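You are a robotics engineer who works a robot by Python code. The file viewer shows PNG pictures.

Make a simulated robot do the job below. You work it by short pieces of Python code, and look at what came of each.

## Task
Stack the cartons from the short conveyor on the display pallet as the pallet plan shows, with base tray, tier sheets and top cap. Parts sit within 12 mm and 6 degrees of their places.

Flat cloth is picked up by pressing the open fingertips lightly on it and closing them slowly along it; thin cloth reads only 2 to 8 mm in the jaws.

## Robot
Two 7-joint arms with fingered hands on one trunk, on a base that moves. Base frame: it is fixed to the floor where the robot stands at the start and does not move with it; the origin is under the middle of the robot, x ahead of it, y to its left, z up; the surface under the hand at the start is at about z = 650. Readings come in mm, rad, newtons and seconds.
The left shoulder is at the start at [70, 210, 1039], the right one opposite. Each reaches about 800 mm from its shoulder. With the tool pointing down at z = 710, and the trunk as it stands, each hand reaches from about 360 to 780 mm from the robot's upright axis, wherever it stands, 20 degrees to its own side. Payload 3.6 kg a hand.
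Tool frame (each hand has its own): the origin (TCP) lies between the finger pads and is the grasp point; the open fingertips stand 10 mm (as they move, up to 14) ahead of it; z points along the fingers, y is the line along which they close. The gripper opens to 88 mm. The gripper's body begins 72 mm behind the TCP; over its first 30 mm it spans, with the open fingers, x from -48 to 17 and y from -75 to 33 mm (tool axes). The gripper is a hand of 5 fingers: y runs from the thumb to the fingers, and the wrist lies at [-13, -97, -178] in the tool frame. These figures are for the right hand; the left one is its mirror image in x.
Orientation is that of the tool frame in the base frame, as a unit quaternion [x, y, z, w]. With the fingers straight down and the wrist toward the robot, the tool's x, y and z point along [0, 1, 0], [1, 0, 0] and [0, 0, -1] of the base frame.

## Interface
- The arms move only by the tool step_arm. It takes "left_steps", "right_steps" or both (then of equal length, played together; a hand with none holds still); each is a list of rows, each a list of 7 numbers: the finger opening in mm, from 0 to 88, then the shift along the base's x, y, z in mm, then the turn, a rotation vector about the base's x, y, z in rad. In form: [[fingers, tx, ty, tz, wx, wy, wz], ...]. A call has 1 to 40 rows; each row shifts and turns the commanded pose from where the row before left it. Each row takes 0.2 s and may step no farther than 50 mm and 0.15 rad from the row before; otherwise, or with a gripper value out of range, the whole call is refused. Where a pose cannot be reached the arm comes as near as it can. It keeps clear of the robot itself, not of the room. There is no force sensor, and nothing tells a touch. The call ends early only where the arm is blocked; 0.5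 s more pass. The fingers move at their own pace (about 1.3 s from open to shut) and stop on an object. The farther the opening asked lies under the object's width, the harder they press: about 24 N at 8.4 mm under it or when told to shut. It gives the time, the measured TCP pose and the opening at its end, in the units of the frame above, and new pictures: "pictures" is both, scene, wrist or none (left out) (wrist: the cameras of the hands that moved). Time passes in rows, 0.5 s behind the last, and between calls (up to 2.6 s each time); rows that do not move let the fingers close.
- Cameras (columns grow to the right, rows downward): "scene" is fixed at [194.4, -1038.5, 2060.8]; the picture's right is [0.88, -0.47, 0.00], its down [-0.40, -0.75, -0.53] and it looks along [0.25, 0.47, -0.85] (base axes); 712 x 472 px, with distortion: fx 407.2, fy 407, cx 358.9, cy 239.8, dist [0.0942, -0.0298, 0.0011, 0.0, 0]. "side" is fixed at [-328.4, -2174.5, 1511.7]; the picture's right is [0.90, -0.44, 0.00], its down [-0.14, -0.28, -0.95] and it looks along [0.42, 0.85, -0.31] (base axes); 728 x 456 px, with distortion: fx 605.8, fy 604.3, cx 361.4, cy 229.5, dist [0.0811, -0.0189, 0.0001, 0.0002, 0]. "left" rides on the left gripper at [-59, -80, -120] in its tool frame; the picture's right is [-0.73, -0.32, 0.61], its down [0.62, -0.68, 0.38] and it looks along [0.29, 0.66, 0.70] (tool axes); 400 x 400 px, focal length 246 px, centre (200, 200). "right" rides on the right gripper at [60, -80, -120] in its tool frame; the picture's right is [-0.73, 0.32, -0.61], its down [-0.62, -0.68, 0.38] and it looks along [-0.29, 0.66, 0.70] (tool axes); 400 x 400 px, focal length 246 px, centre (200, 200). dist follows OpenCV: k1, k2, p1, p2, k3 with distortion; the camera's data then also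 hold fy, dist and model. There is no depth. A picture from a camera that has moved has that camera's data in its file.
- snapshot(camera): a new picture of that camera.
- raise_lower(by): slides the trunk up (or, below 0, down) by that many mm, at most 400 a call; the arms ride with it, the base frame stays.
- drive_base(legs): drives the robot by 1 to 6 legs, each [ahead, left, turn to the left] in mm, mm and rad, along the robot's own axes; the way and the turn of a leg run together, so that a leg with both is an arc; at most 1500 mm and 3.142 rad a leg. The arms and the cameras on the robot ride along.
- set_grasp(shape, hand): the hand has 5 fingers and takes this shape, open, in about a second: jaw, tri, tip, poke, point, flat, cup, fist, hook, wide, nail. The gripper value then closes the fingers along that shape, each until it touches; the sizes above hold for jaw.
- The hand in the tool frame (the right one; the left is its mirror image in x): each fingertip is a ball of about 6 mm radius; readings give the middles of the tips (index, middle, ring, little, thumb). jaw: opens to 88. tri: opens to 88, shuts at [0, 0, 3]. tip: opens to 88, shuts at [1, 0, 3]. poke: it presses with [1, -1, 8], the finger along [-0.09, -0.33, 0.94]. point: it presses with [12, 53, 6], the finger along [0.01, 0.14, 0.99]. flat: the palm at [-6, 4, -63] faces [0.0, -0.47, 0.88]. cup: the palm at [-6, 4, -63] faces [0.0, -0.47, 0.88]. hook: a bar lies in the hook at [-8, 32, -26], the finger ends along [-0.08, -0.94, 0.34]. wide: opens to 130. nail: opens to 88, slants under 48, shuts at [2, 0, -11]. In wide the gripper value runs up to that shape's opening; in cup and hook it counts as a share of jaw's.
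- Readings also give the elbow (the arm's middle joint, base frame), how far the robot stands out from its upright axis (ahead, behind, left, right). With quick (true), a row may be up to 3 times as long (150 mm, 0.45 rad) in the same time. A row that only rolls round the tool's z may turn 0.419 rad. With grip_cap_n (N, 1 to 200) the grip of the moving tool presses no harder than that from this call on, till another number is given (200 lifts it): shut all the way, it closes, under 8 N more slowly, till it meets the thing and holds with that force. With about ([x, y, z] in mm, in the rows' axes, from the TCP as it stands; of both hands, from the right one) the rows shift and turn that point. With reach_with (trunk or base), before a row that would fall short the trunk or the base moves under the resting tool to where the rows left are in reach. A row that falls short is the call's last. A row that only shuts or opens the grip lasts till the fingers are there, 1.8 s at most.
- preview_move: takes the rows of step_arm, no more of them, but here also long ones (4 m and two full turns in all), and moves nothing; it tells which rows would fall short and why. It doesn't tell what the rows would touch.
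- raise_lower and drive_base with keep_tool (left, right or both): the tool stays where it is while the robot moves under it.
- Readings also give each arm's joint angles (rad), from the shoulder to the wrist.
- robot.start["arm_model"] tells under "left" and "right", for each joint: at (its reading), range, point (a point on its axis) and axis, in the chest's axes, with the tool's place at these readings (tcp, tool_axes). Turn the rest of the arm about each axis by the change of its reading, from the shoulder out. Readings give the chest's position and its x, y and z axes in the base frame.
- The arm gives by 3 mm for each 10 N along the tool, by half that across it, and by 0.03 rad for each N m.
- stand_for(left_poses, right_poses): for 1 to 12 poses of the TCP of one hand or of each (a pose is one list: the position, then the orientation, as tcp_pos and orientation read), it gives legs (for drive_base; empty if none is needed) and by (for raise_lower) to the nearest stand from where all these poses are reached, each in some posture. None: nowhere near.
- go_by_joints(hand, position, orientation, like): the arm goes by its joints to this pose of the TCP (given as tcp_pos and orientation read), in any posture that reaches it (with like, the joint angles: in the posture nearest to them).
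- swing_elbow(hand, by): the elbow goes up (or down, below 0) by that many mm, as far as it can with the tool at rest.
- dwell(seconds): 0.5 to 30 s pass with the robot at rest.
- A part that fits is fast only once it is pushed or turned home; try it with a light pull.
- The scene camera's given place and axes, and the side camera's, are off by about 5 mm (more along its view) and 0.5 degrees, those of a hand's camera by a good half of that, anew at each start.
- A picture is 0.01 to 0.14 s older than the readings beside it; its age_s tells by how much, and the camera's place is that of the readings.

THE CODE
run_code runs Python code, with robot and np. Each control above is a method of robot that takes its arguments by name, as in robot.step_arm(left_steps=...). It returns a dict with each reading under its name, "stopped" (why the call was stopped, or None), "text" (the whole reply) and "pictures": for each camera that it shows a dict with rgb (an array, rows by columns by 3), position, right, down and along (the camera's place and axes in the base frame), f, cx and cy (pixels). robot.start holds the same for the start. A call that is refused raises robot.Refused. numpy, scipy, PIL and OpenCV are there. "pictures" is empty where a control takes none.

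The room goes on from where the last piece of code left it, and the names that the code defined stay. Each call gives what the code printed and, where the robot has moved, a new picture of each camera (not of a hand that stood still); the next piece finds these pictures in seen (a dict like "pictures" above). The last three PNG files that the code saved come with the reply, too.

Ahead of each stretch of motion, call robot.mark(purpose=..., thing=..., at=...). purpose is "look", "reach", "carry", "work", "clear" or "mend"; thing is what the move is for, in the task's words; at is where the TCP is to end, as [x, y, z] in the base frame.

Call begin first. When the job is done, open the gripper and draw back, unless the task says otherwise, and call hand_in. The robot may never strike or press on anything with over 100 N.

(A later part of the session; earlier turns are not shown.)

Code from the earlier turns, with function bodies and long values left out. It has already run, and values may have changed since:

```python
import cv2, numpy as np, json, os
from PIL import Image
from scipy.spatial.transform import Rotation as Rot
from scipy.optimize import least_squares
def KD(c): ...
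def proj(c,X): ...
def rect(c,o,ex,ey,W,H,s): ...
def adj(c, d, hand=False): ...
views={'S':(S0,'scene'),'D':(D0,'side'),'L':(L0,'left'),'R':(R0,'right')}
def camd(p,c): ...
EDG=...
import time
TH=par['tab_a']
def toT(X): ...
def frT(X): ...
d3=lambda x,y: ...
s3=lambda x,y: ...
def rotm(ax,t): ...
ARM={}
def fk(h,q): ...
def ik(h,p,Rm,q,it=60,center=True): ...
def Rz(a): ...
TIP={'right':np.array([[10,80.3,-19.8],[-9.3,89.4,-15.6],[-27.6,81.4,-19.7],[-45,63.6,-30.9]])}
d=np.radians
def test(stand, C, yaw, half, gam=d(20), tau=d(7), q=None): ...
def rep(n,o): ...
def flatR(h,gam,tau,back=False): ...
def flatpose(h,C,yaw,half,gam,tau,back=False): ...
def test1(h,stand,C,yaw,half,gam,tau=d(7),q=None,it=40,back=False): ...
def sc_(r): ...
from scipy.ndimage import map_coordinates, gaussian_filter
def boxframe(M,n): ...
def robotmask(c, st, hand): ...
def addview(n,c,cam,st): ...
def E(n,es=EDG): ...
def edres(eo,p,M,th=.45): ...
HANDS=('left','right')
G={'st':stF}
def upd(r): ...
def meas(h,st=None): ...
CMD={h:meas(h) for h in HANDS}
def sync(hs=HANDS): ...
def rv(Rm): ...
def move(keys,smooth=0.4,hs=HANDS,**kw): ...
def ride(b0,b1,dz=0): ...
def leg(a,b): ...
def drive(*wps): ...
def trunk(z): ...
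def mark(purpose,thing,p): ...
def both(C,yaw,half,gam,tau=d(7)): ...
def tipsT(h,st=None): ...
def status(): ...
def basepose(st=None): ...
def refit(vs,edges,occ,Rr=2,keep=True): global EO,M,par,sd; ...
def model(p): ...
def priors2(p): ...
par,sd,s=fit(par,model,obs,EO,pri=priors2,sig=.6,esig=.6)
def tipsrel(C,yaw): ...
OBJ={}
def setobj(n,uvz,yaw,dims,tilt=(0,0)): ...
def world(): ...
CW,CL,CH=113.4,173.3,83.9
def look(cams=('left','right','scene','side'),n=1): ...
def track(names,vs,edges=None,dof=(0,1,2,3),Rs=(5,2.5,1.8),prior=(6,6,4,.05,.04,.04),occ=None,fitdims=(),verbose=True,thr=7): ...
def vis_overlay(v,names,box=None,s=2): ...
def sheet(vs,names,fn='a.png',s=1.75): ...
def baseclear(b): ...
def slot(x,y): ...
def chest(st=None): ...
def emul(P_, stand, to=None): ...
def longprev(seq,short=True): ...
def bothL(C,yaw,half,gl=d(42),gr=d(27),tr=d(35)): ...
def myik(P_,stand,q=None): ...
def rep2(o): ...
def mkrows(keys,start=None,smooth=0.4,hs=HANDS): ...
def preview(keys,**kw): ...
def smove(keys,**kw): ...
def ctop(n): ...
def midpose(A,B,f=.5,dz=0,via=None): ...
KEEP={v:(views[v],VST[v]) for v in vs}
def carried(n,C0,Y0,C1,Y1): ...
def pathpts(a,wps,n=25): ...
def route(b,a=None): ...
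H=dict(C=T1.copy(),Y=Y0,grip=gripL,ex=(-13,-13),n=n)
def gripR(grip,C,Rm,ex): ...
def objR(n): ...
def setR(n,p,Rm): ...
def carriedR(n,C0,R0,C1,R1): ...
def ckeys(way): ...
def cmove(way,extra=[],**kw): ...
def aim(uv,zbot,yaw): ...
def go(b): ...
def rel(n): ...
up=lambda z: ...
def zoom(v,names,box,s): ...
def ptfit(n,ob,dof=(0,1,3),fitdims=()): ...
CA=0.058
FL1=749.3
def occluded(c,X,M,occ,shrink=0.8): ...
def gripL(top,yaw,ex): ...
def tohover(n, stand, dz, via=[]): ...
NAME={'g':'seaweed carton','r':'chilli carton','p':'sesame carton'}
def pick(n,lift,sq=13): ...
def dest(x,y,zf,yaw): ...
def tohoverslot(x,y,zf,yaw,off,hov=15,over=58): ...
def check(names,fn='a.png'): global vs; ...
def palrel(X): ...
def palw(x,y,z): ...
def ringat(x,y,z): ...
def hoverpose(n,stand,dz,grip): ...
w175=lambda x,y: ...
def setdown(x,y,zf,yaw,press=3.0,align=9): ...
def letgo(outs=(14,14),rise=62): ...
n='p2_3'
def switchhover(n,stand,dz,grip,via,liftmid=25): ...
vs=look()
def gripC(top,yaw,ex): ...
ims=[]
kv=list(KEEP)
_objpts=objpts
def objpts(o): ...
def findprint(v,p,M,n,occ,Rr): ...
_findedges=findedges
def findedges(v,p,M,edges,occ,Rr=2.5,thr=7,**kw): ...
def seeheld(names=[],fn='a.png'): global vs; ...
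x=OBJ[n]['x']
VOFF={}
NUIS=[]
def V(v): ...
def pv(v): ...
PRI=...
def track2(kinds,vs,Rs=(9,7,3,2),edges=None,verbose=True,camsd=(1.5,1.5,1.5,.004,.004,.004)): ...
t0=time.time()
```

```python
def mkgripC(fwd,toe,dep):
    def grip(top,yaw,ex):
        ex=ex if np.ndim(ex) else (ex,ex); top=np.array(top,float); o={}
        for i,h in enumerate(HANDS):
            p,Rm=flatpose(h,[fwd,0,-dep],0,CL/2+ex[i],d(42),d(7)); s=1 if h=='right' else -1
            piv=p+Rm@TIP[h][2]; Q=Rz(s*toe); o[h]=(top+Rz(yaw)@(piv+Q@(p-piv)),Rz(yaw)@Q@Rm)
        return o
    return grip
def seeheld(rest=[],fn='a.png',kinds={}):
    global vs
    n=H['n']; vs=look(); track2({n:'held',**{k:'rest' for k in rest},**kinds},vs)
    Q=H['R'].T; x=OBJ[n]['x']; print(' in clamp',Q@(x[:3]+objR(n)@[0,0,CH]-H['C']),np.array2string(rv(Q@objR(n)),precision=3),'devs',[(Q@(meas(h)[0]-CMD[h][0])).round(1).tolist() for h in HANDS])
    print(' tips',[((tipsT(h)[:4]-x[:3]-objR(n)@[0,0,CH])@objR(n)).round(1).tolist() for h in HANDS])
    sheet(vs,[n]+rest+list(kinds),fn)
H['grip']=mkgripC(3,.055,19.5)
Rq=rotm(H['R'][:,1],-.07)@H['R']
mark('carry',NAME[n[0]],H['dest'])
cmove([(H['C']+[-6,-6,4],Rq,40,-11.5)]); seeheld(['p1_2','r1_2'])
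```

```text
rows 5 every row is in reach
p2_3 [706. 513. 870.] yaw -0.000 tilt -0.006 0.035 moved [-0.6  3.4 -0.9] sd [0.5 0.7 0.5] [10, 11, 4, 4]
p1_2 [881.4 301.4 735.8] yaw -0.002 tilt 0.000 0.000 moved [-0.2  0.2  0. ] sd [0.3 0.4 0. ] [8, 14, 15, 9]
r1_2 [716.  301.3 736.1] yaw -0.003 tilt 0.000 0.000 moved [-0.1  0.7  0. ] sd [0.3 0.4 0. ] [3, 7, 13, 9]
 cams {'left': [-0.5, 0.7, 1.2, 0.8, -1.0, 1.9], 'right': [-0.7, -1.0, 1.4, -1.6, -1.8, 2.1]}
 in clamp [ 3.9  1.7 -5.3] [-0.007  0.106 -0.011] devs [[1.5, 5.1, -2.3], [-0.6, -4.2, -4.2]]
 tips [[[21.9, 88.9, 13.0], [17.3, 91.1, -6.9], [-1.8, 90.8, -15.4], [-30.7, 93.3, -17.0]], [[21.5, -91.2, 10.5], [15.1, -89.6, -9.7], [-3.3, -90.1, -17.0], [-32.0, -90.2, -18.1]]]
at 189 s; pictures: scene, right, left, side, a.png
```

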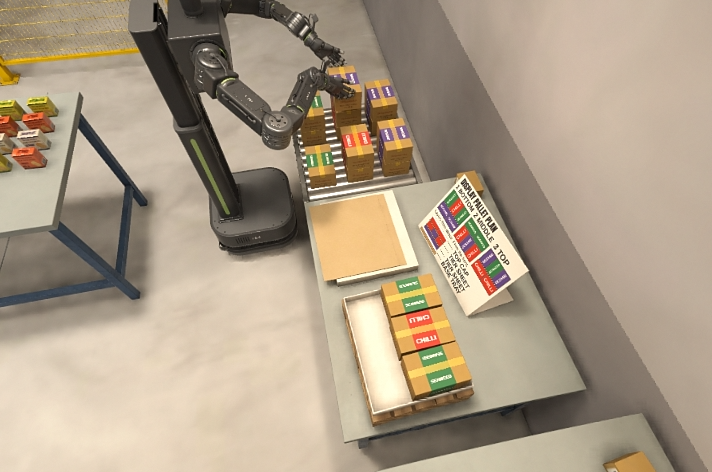

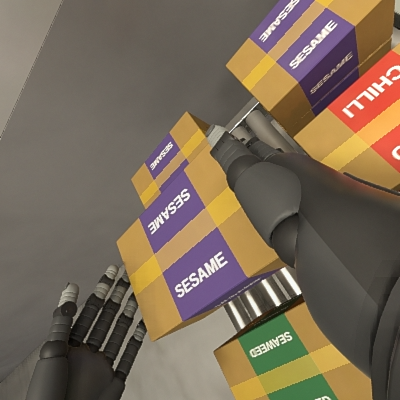

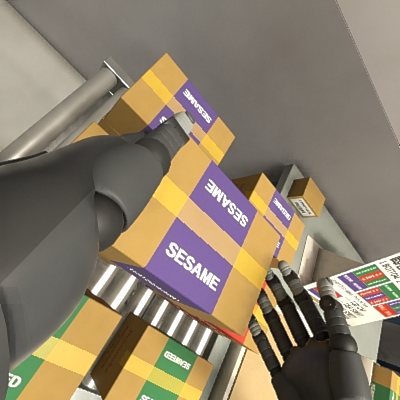

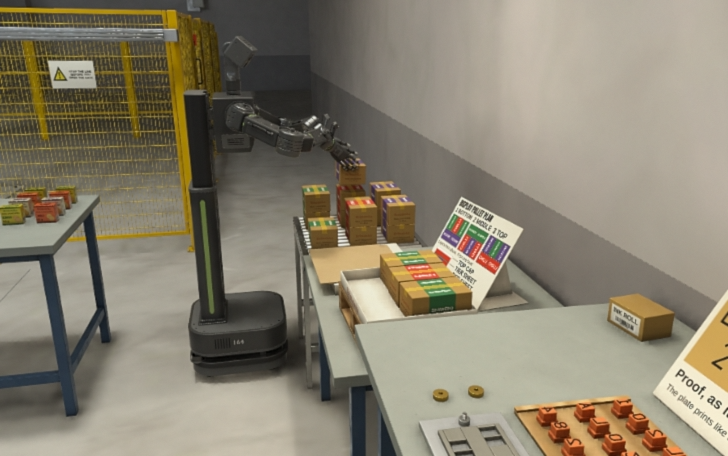

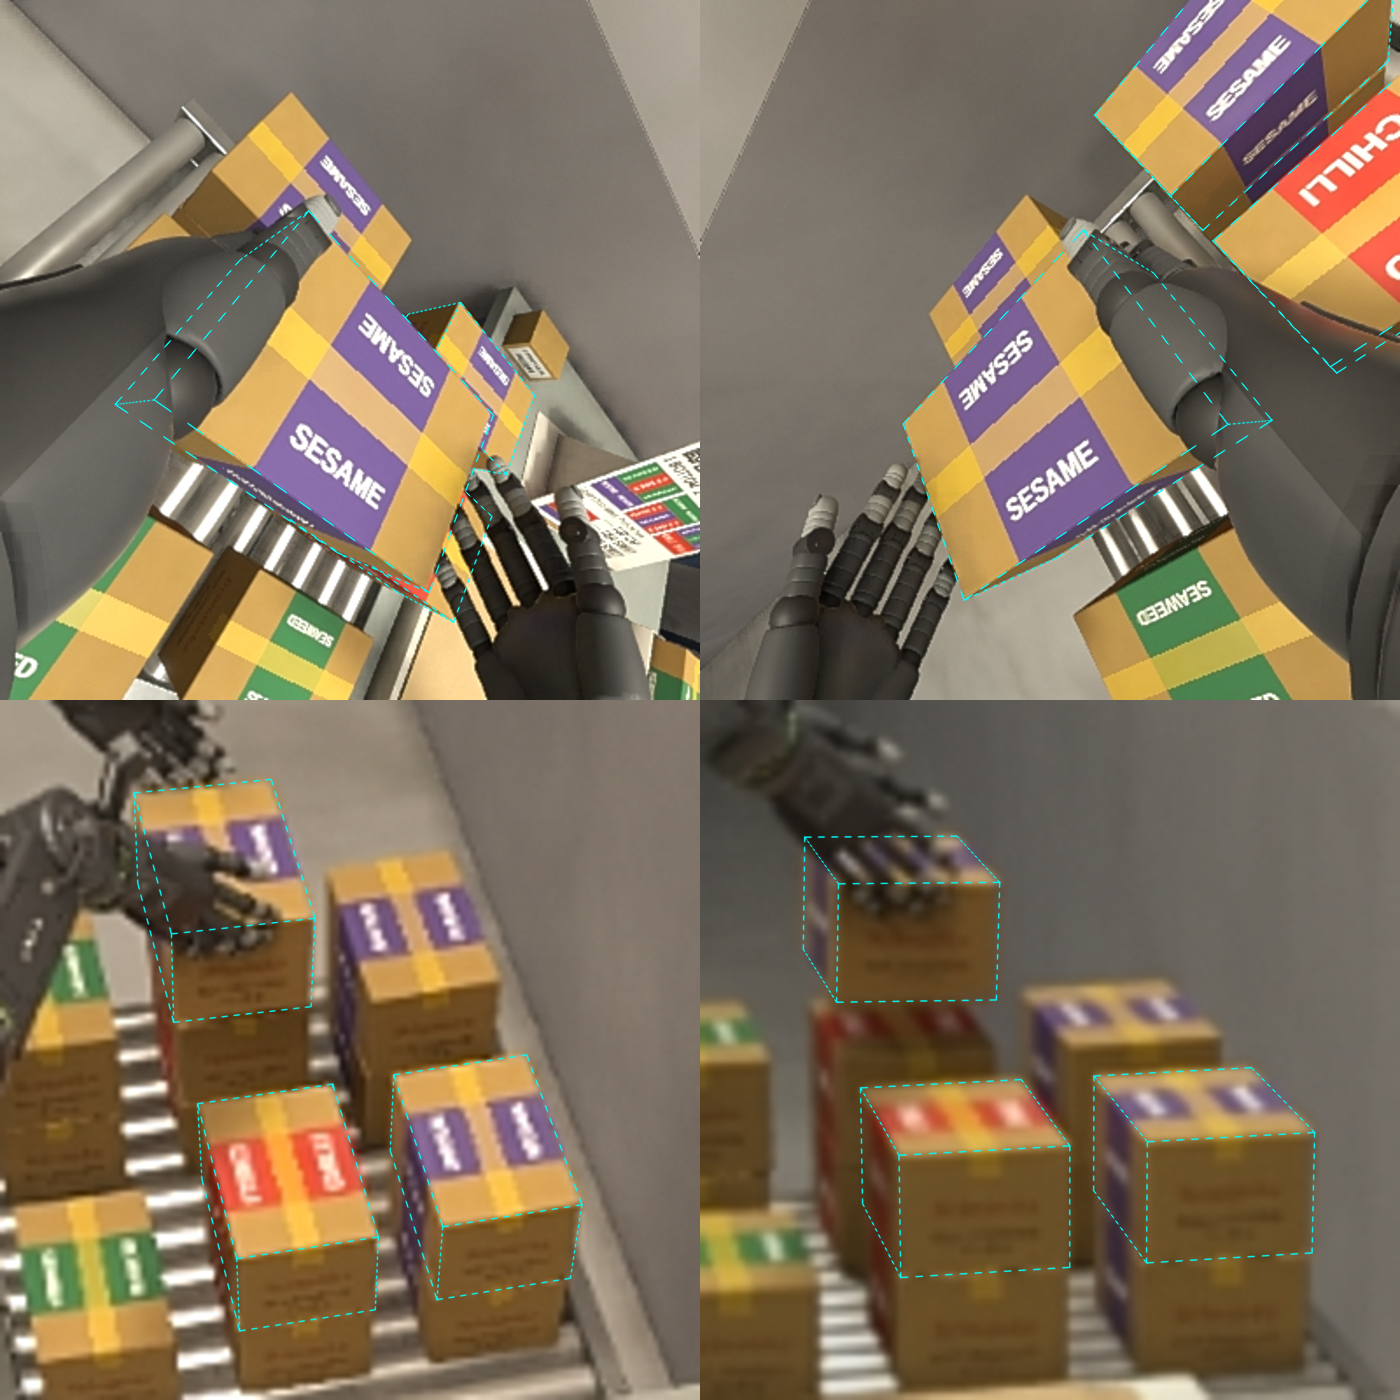

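```python
go((140,250,0)); seeheld(['p1_2','r1_2'])
```

```text
route [[140.0, 250.0, 0.0]] t 188.5
base [139.934 253.503   0.002] t 199.7
p2_3 [686.8 215.9 868.4] yaw -0.006 tilt 0.000 -0.016 moved [ 3.9 -0.7 -1.6] sd [0.4 0.7 0.5] [11, 11, 8, 5]
p1_2 [881.4 301.6 735.8] yaw -0.001 tilt 0.000 0.000 moved [-0.   0.2  0. ] sd [0.3 0.5 0. ] [10, 6, 15, 8]
r1_2 [716.2 301.5 736.1] yaw -0.002 tilt 0.000 0.000 moved [0.2 0.2 0. ] sd [0.4 0.5 0. ] [5, 0, 2, 6]
 cams {'left': [-0.8, 0.6, 0.1, -0.8, 0.0, 2.3], 'right': [-0.9, -0.4, 0.7, -3.7, -0.5, 1.4]}
 in clamp [ 3.4  0.5 -6.9] [0.    0.054 0.   ] devs [[2.5, 6.6, -1.0], [1.4, -4.7, -4.0]]
 tips [[[24.6, 91.9, 14.3], [18.0, 88.9, -5.7], [-0.6, 89.6, -12.6], [-28.7, 92.7, -11.0]], [[23.1, -91.1, 11.9], [16.3, -90.2, -7.8], [-2.1, -88.8, -15.6], [-30.9, -90.8, -13.1]]]
at 200 s; pictures: scene, right, left, side, a.png
```

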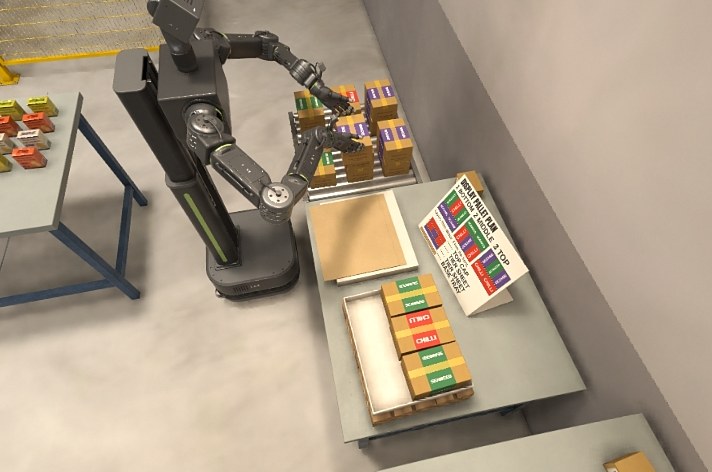

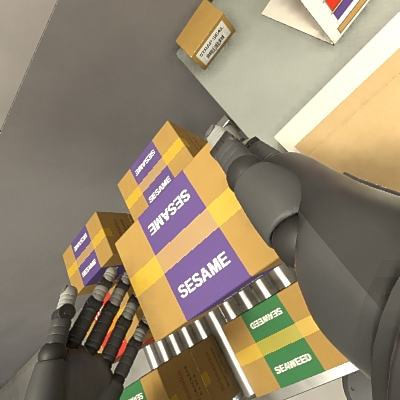

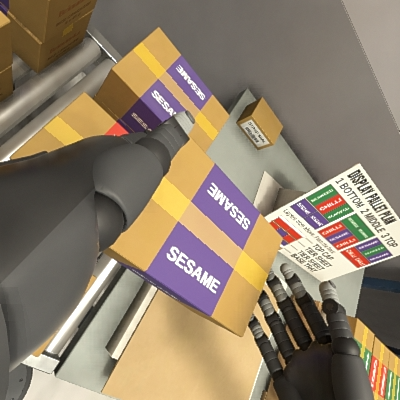

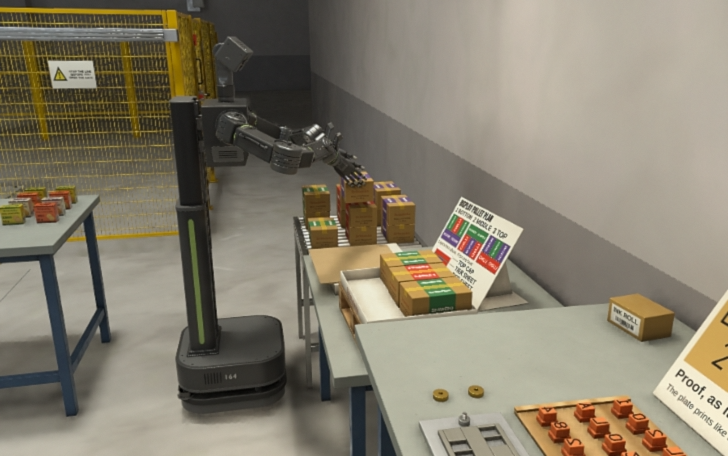

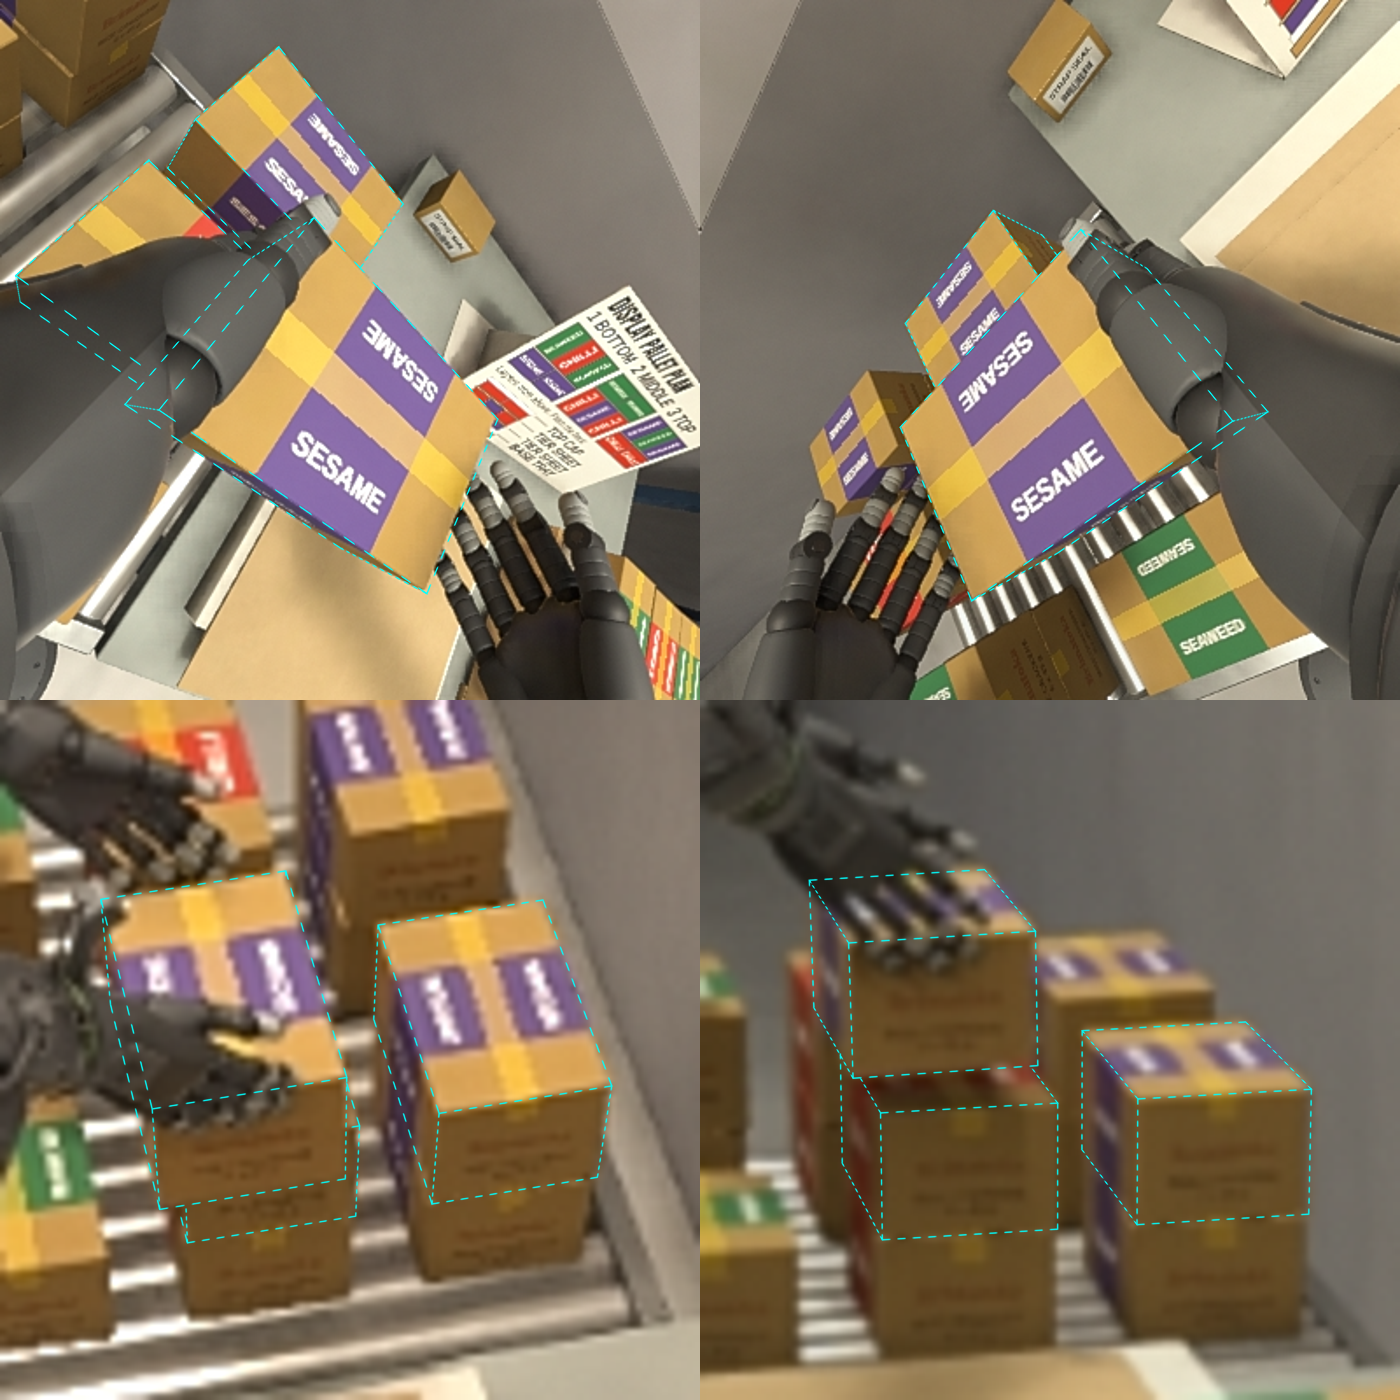

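```python
cmove([(H['C'],H['R'],15,-14)])
go((105,-140,d(-3))); seeheld()
```

```text
rows 3 every row is in reach
route [[105.0, -140.0, -0.05]] t 200.9
base [ 106.27  -133.754   -0.054] t 216.1
p2_3 [ 649.2 -201.5  869.2] yaw -0.056 tilt 0.004 -0.037 moved [-1.1 -0.   0.9] sd [0.5 0.9 0.7] [10, 11, 10, 4]
 cams {'left': [-0.3, 0.3, 0.3, -1.0, 1.7, -2.1], 'right': [-1.1, -1.1, -0.5, 0.4, -3.9, 1.4]}
 in clamp [ 0.6 -0.  -5.9] [0.006 0.033 0.005] devs [[-0.4, 8.6, -0.7], [-0.7, -6.5, -3.8]]
 tips [[[25.0, 92.4, 13.0], [17.4, 90.4, -6.9], [-0.5, 91.5, -14.0], [-28.7, 93.3, -11.3]], [[23.4, -90.3, 11.4], [16.3, -87.2, -8.6], [-2.3, -88.1, -15.6], [-30.4, -89.8, -13.9]]]
at 216 s; pictures: scene, right, left, side, a.png
```

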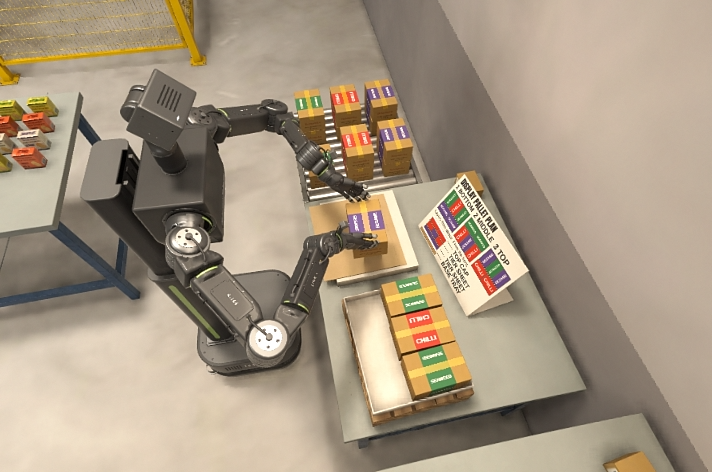

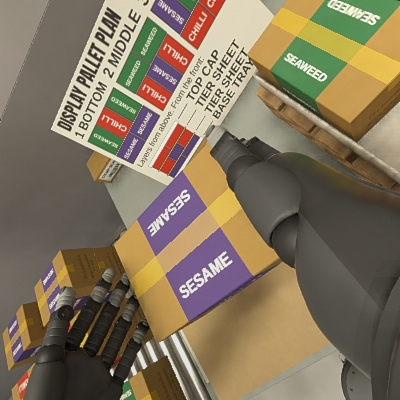

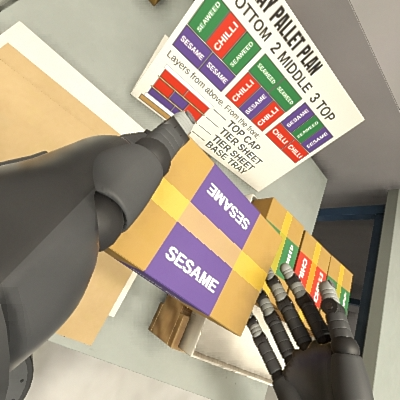

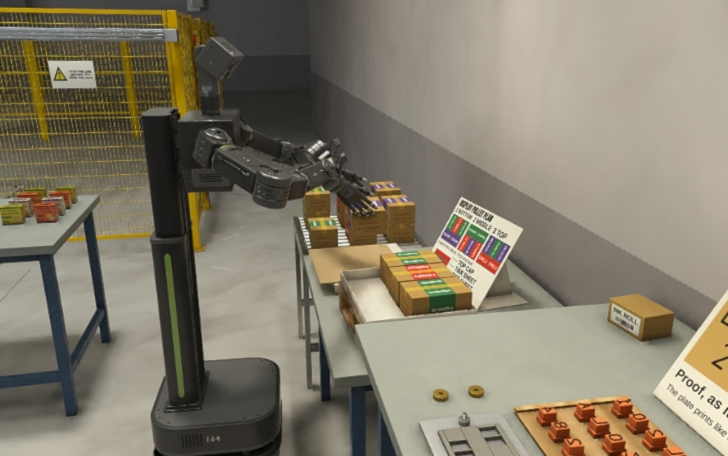

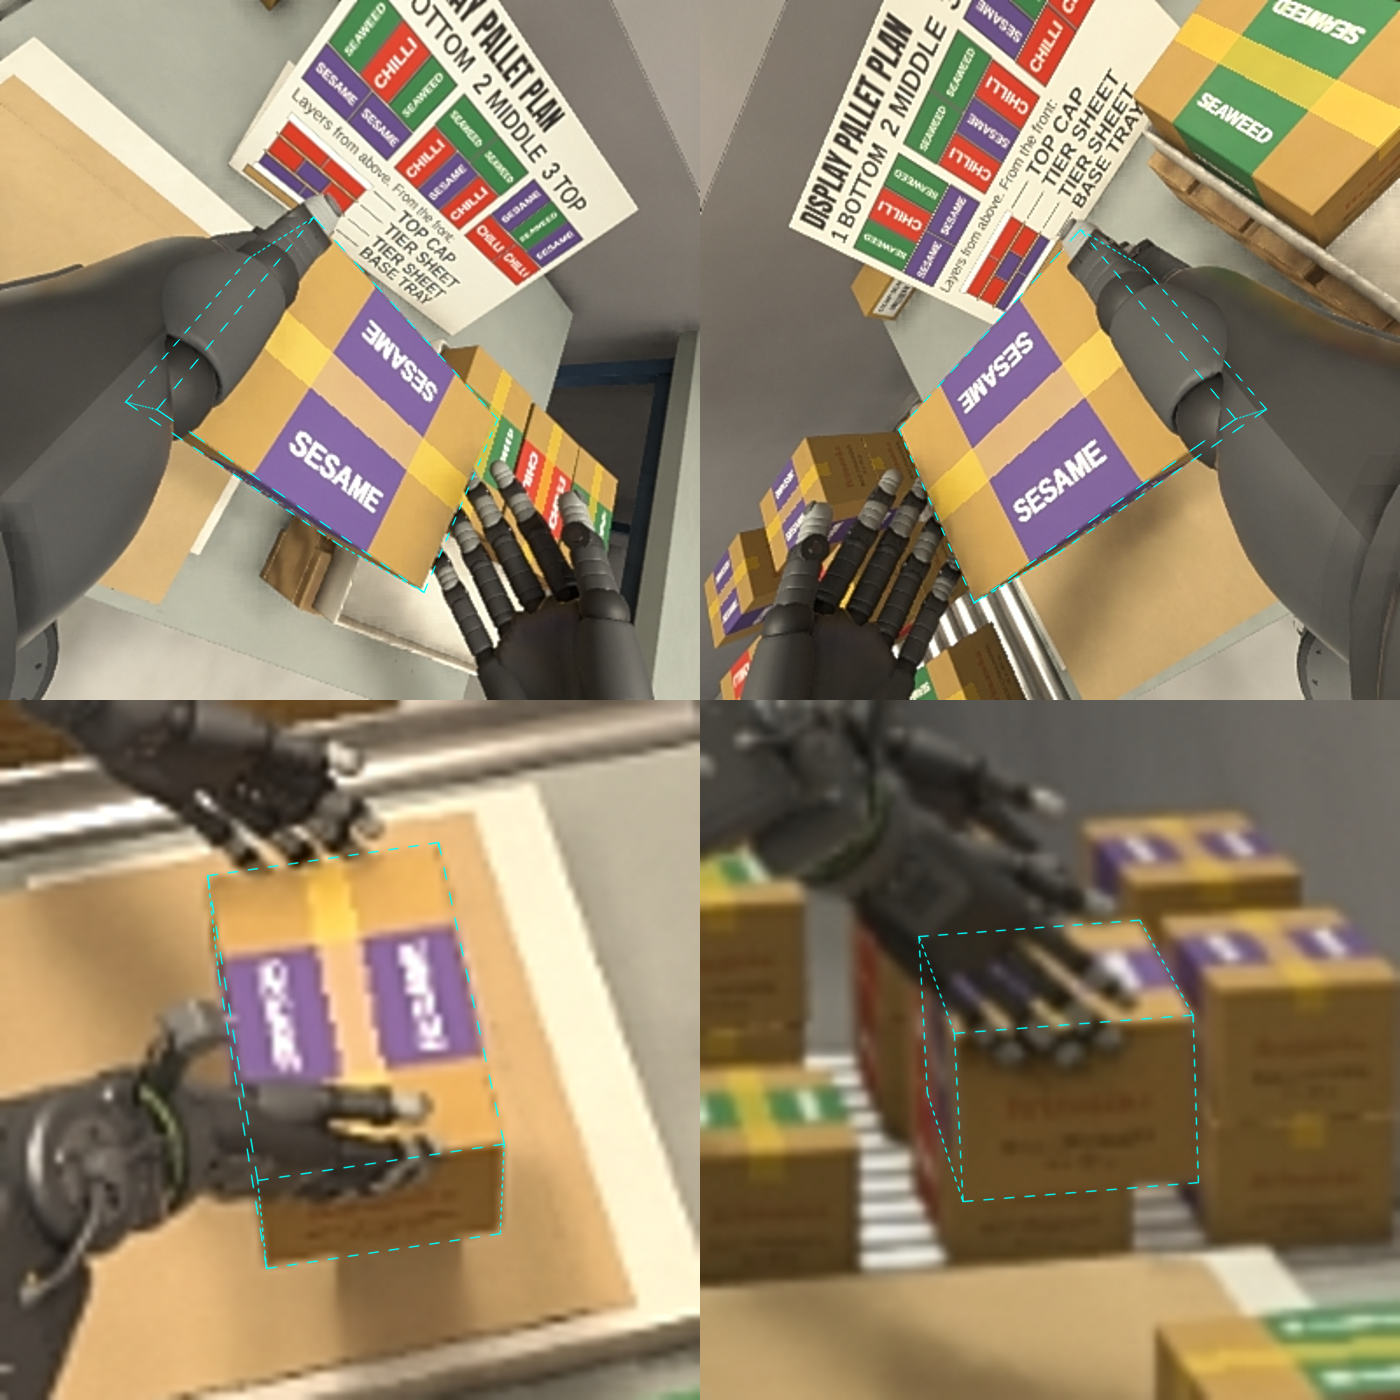

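```python
go((80,-500,d(-6))); seeheld(['g2_3','r2_3','g1_2'])
Cq,Rq=aim(slot(-103,-82),FL1+47,CA)
cmove([(np.r_[Cq[:2],H['C'][2]-22],Rq,110),(Cq,Rq,90,-11)]); seeheld(['g2_3','r2_3','g1_2'])
def corners(n,ks=('nlb','nrb','frb','flb')):
    Pw=objpts(OBJ[n]); return palrel([toT(Pw[k]) for k in ks]).round(1).tolist()
for k in ('tray','g2_3','r2_3','g1_2',n): print(k,corners(k))
```

```text
route [[80.0, -500.0, -0.1]] t 216.1
base [  78.13  -503.296   -0.11 ] t 230.5
p2_3 [ 620.9 -602.4  868.5] yaw -0.105 tilt 0.002 -0.093 moved [ 4.6 -0.7 -0.7] sd [0.3 0.5 0.4] [9, 8, 7, 5]
g2_3 [ 758.6 -671.8  750. ] yaw -1.501 tilt 0.000 0.000 moved [ 0.1 -0.1  0. ] sd [0.2 0.3 0. ] [5, 8, 11, 11]
r2_3 [ 751.9 -552.5  749.3] yaw -1.538 tilt 0.000 0.000 moved [0.2 1.4 0. ] sd [0.3 0.3 0. ] [8, 5, 6, 6]
g1_2 [ 750.1 -432.3  749.3] yaw -1.529 tilt 0.000 0.000 moved [-0.3  0.5  0. ] sd [0.3 0.3 0. ] [9, 6, 7, 4]
 cams {'left': [-1.3, 1.1, 0.2, 1.2, 0.9, -1.5], 'right': [-2.1, 0.6, 0.4, -1.7, -0.2, -0.7]}
 in clamp [ 0.5 -0.8 -6.9] [ 0.013 -0.022  0.012] devs [[1.3, 7.9, -1.1], [-0.7, -7.3, -4.0]]
 tips [[[28.1, 92.4, 11.3], [19.2, 90.1, -7.0], [0.6, 90.1, -12.4], [-27.0, 93.5, -9.8]], [[23.4, -90.5, 11.7], [16.2, -89.7, -7.4], [-3.7, -88.3, -13.9], [-31.9, -92.1, -10.4]]]
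rows 8 every row is in reach
p2_3 [ 597.7 -648.4  795.8] yaw 0.054 tilt -0.025 0.001 moved [ 0.3 -3.8 -0.5] sd [0.3 0.5 0.3] [8, 9, 9, 8]
g2_3 [ 758.7 -671.6  750. ] yaw -1.502 tilt 0.000 0.000 moved [0.1 0.2 0. ] sd [0.2 0.2 0. ] [7, 11, 10, 11]
r2_3 [ 751.9 -552.5  749.3] yaw -1.535 tilt 0.000 0.000 moved [ 0. -0.  0.] sd [0.2 0.2 0. ] [10, 7, 7, 5]
g1_2 [ 750.  -432.   749.3] yaw -1.530 tilt 0.000 0.000 moved [-0.1  0.3  0. ] sd [0.3 0.3 0. ] [9, 8, 8, 5]
 cams {'left': [-0.7, 0.0, -0.2, -0.7, 1.5, -2.1], 'right': [-1.4, -0.5, 0.7, 0.6, -1.7, -0.7]}
 in clamp [ 0.8 -2.5 -7.4] [-0.012 -0.02   0.008] devs [[0.6, 5.0, -1.6], [-0.5, -8.1, -3.2]]
 tips [[[27.3, 93.2, 13.6], [18.7, 90.3, -4.9], [-1.1, 91.2, -9.7], [-27.7, 94.9, -7.8]], [[24.1, -92.2, 10.5], [15.3, -88.8, -8.7], [-3.6, -88.7, -14.1], [-31.1, -93.8, -11.8]]]
tray [[-156.7, 186.0, 744.8], [-155.6, -184.0, 744.8], [154.4, -183.1, 744.8], [153.3, 186.9, 744.8]]
g2_3 [[141.8, -59.4, 750.0], [-31.4, -61.7, 750.0], [-30.0, -175.1, 750.0], [143.3, -172.8, 750.0]]
r2_3 [[143.6, 56.9, 749.3], [-29.6, 60.5, 749.3], [-32.0, -52.9, 749.3], [141.3, -56.5, 749.3]]
g1_2 [[148.2, 177.8, 749.3], [-25.1, 180.4, 749.3], [-26.8, 67.0, 749.3], [146.5, 64.4, 749.3]]
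p2_3 [[-160.0, 1.6, 793.8], [-160.3, -171.6, 798.1], [-46.9, -171.9, 797.9], [-46.6, 1.4, 793.5]]
at 233 s; pictures: scene, right, left, side, a.png
```

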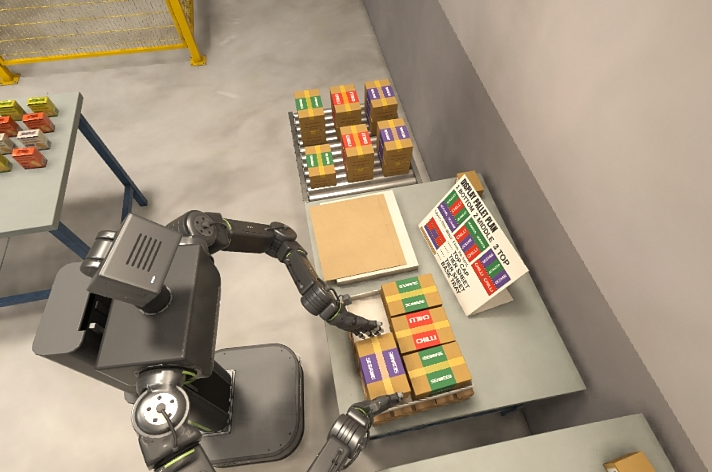

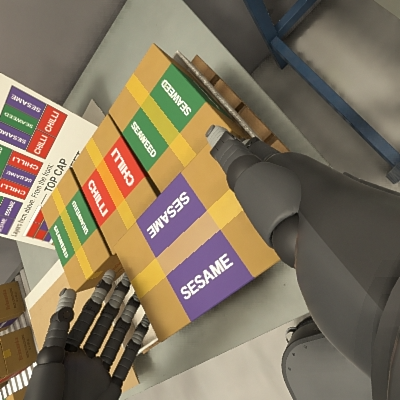

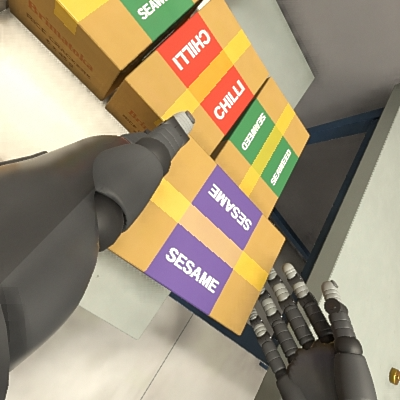

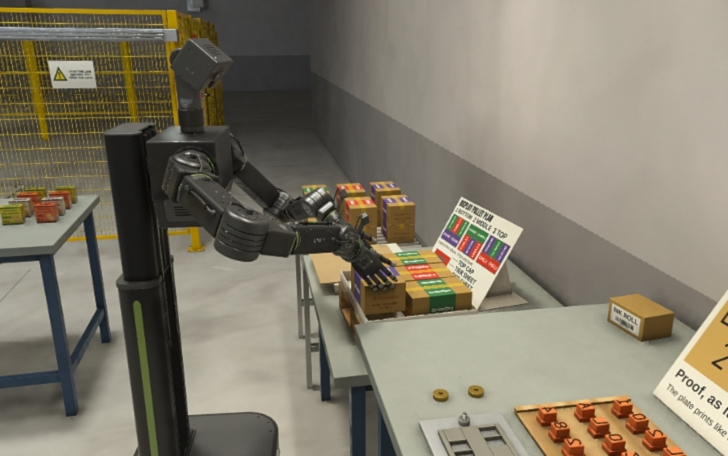

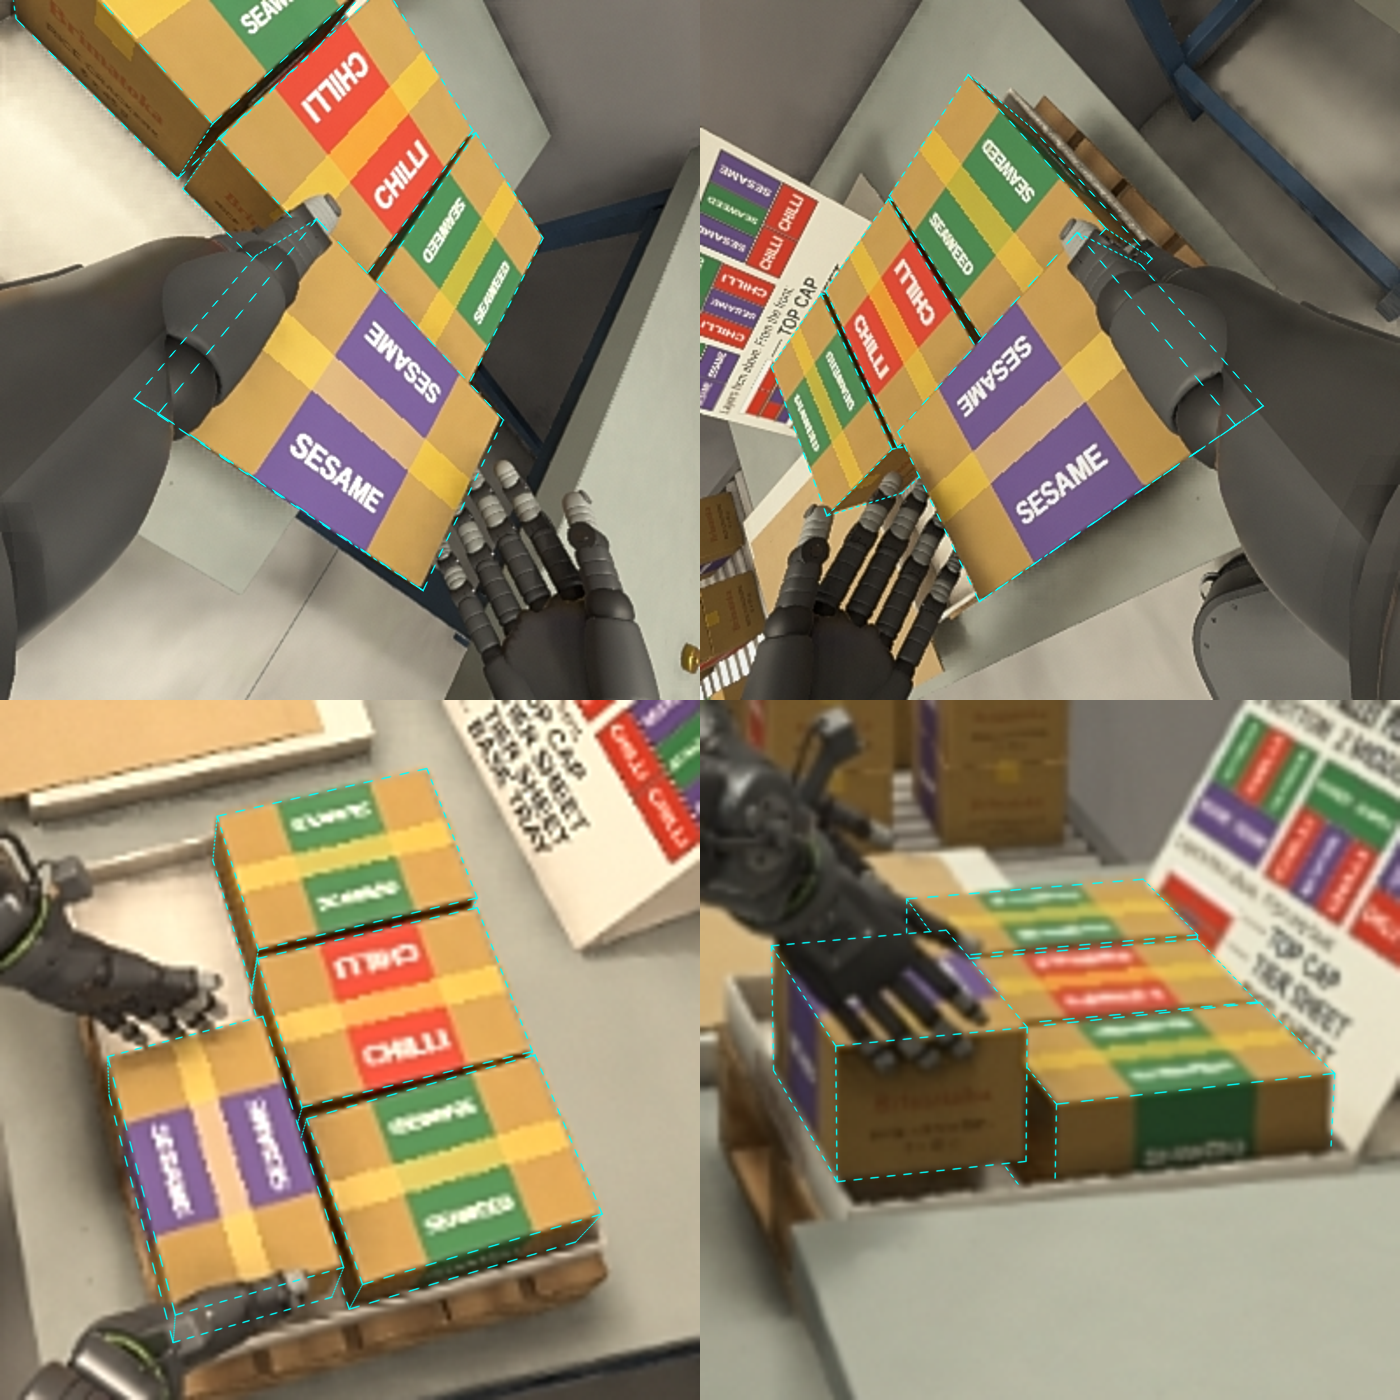

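```python
def setpath(pts,zf,yaw,press=3.0):
    # pts: (x,y,height over the floor,speed) of the carton's underside; the last one is its place
    n=H['n']; o=OBJ[n]['x']; Q=Rz(yaw-o[3]); Rq=Q@H['R']; off=Q@(H['C']-o[:3])
    dl=(H['R'].T@(o[:3]+objR(n)@[0,0,CH-25]-H['C']))[1]
    way=[(np.r_[slot(x,y),zf+hz]+off,Rq,v) for x,y,hz,v in pts]
    way.append((np.r_[slot(*pts[-1][:2]),zf-press]+off,Rq,28))
    cmove(way); OBJ[n]['x'][[2,4,5]]=zf,0,0; H['n']=None; H['dl']=dl*.7; H['last']=n
def check(names,rest=[],fn='a.png',kind='new'):
    global vs
    vs=look(); track2({**{k:kind for k in names},**{k:'rest' for k in rest}},vs,Rs=(7,3,2)); sheet(vs,names+rest,fn)
    for n in names+rest: print(n,rel(n))
setpath([(-91.3,-86.5,46,30),(-91.3,-86.5,34,35),(-91.3,-88,20,50),(-91.3,-93,8,35)],FL1,CA); letgo(rise=50)
check([n],['g2_3','r2_3','g1_2']); print(corners(n))
```

```text
rows 11 every row is in reach
rows 12 every row is in reach
p2_3 [ 610.4 -650.3  749.3] yaw 0.047 tilt 0.000 0.000 moved [0.7 4.6 0. ] sd [0.2 0.3 0. ] [9, 9, 9, 7]
g2_3 [ 758.5 -671.4  750. ] yaw -1.501 tilt 0.000 0.000 moved [-0.2  0.1  0. ] sd [0.2 0.2 0. ] [8, 11, 10, 8]
r2_3 [ 751.7 -552.4  749.3] yaw -1.536 tilt 0.000 0.000 moved [-0.1  0.1  0. ] sd [0.2 0.2 0. ] [12, 8, 8, 5]
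g1_2 [ 750.2 -431.8  749.3] yaw -1.528 tilt 0.000 0.000 moved [0.2 0.2 0. ] sd [0.3 0.3 0. ] [8, 9, 8, 4]
 cams {'left': [-1.7, 0.7, 1.7, -1.1, 1.5, 0.3], 'right': [-1.0, -0.3, 0.5, 0.4, -0.7, -3.2]}
p2_3 (array([-90.9, -87.7]), -0.5)
g2_3 (array([  55.8, -117.1]), 0.8)
r2_3 (array([55.7,  2.1]), -1.2)
g1_2 (array([ 60.9, 122.6]), -0.8)
[[-146.8, -0.5, 749.3], [-148.4, -173.8, 749.3], [-35.0, -174.9, 749.3], [-33.4, -1.6, 749.3]]
at 240 s; pictures: scene, right, left, side, a.png
```

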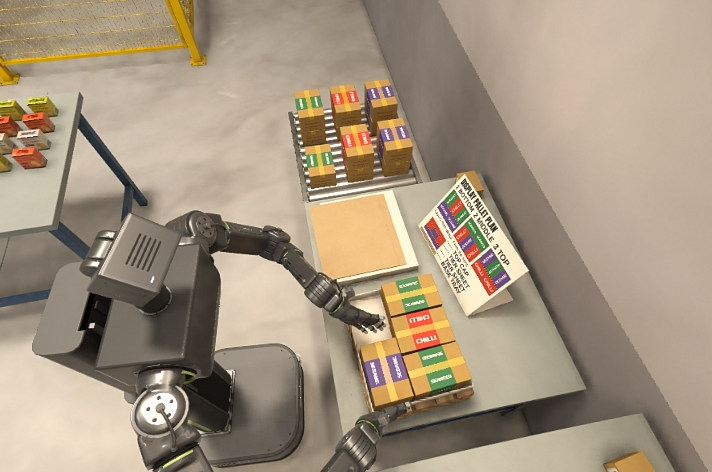

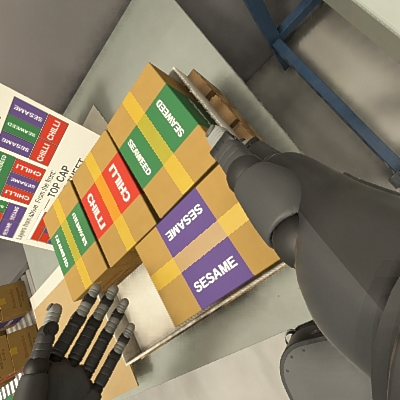

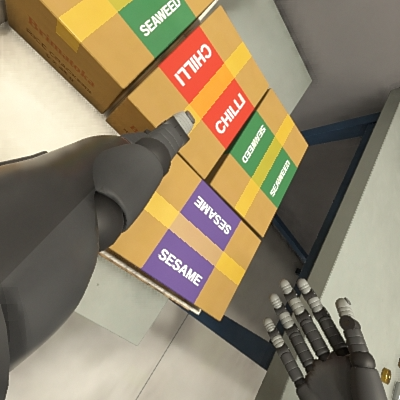

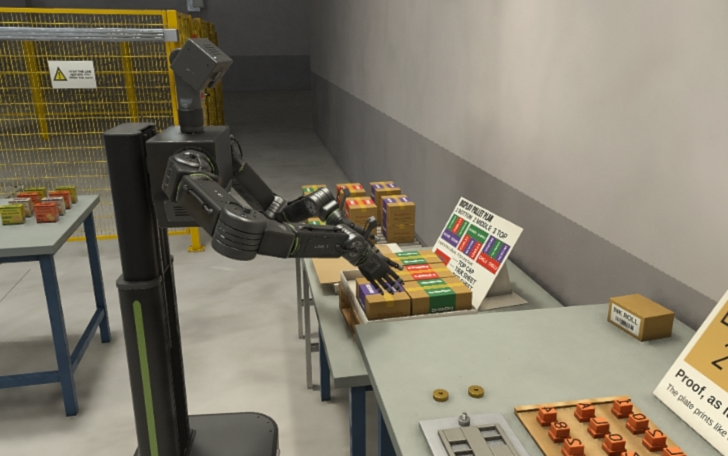

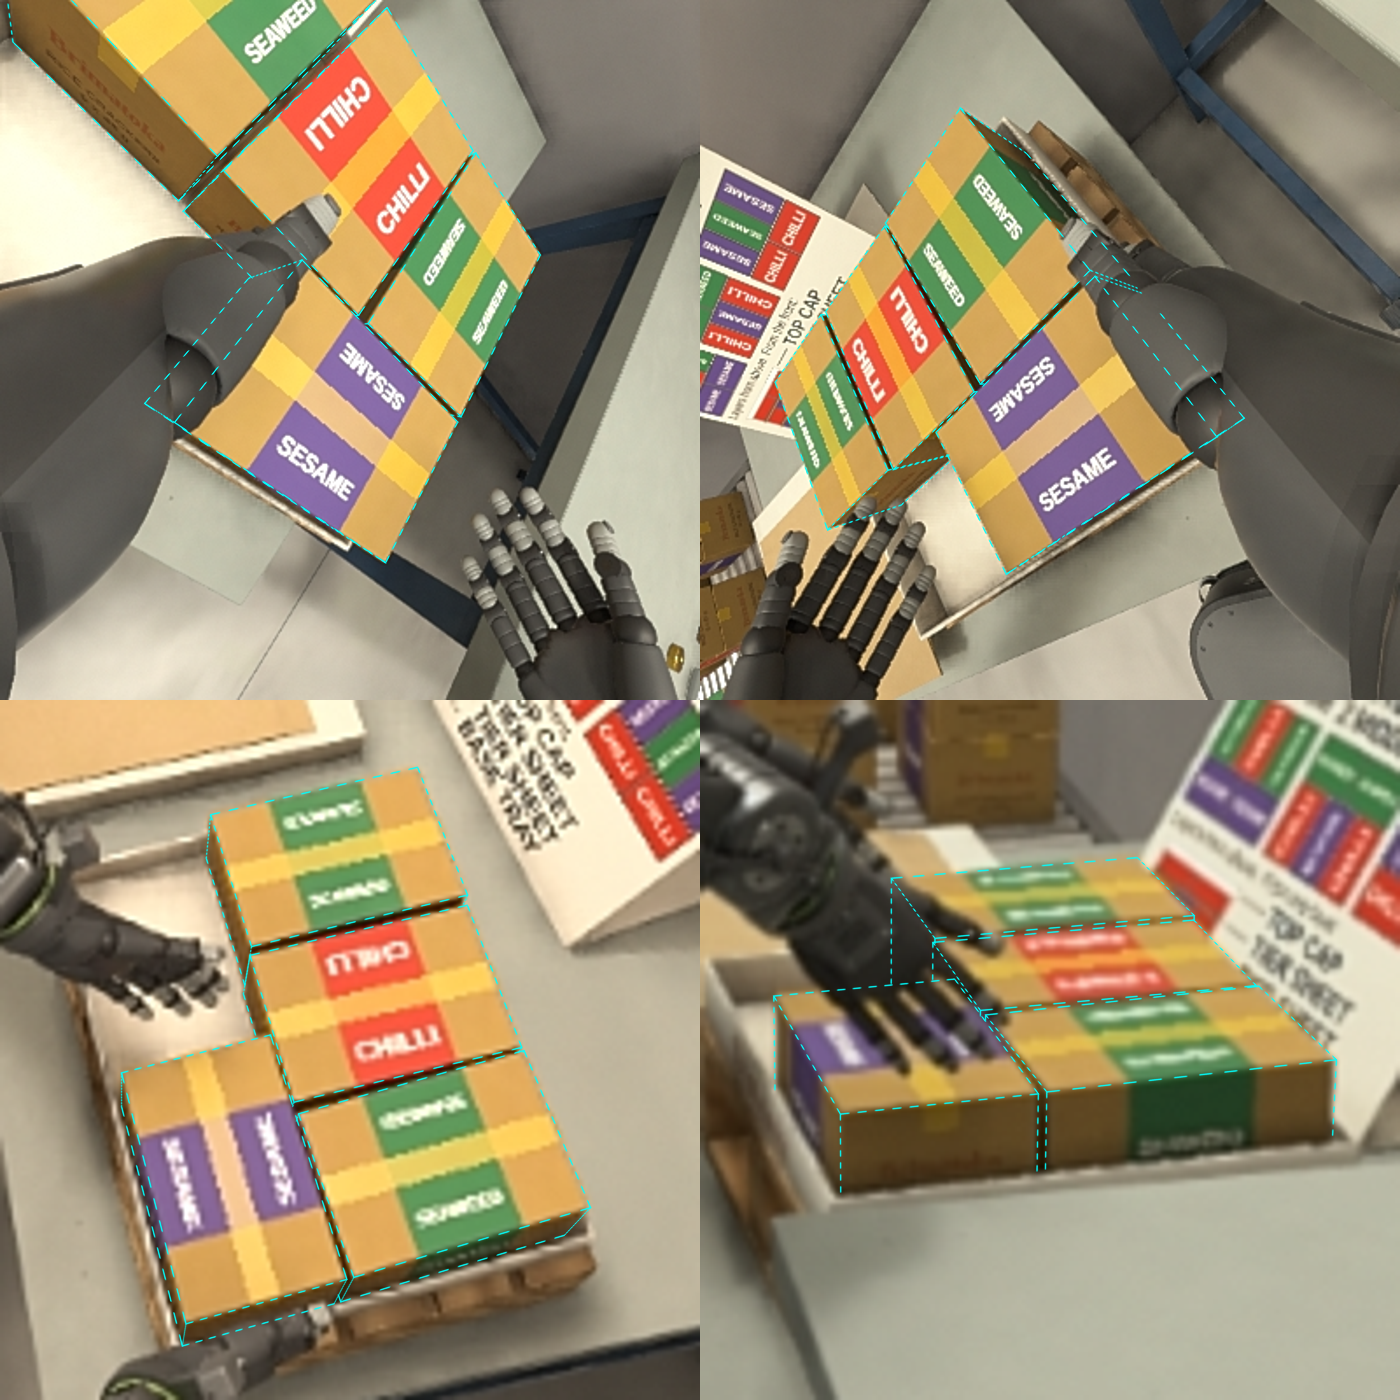

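```python
Mw=world(); ims=[]
for v,k in ((vs[0],'nrt'),(vs[1],'frt'),(vs[1],'nlt'),(vs[2],'nrt'),(vs[2],'frt'),(vs[2],'nlt')):
    c=V(v); uv=proj(c,Mw['tray.'+k])[0]; hw=25 if views[v][1] in ARM else 16; x0,y0=int(uv[0])-hw,int(uv[1])-hw; s=480/(2*hw)
    im=np.array(Image.fromarray(c['rgb']).crop((x0,y0,x0+2*hw,y0+2*hw)).resize((480,480),Image.BICUBIC))
    q=(uv-[x0,y0]+.5)*s; cv2.circle(im,(int(q[0]),int(q[1])),3,(255,0,255),-1); ims.append(im); print(v,k,x0,y0,s,q)
Image.fromarray(np.vstack([np.hstack(ims[:3]),np.hstack(ims[3:])])).save('a.png')
```

```text
v_26_left nrt 173 288 9.6 [253.2 254.2]
v_26_right frt 147 41 9.6 [250.3 252.4]
v_26_right nlt 101 342 9.6 [246.6 249.8]
v_26_scene nrt 357 397 15.0 [248.9 258.4]
v_26_scene frt 457 368 15.0 [252.6 260.5]
v_26_scene nlt 326 281 15.0 [254.1 260.9]
at 240 s; pictures: a.png
```

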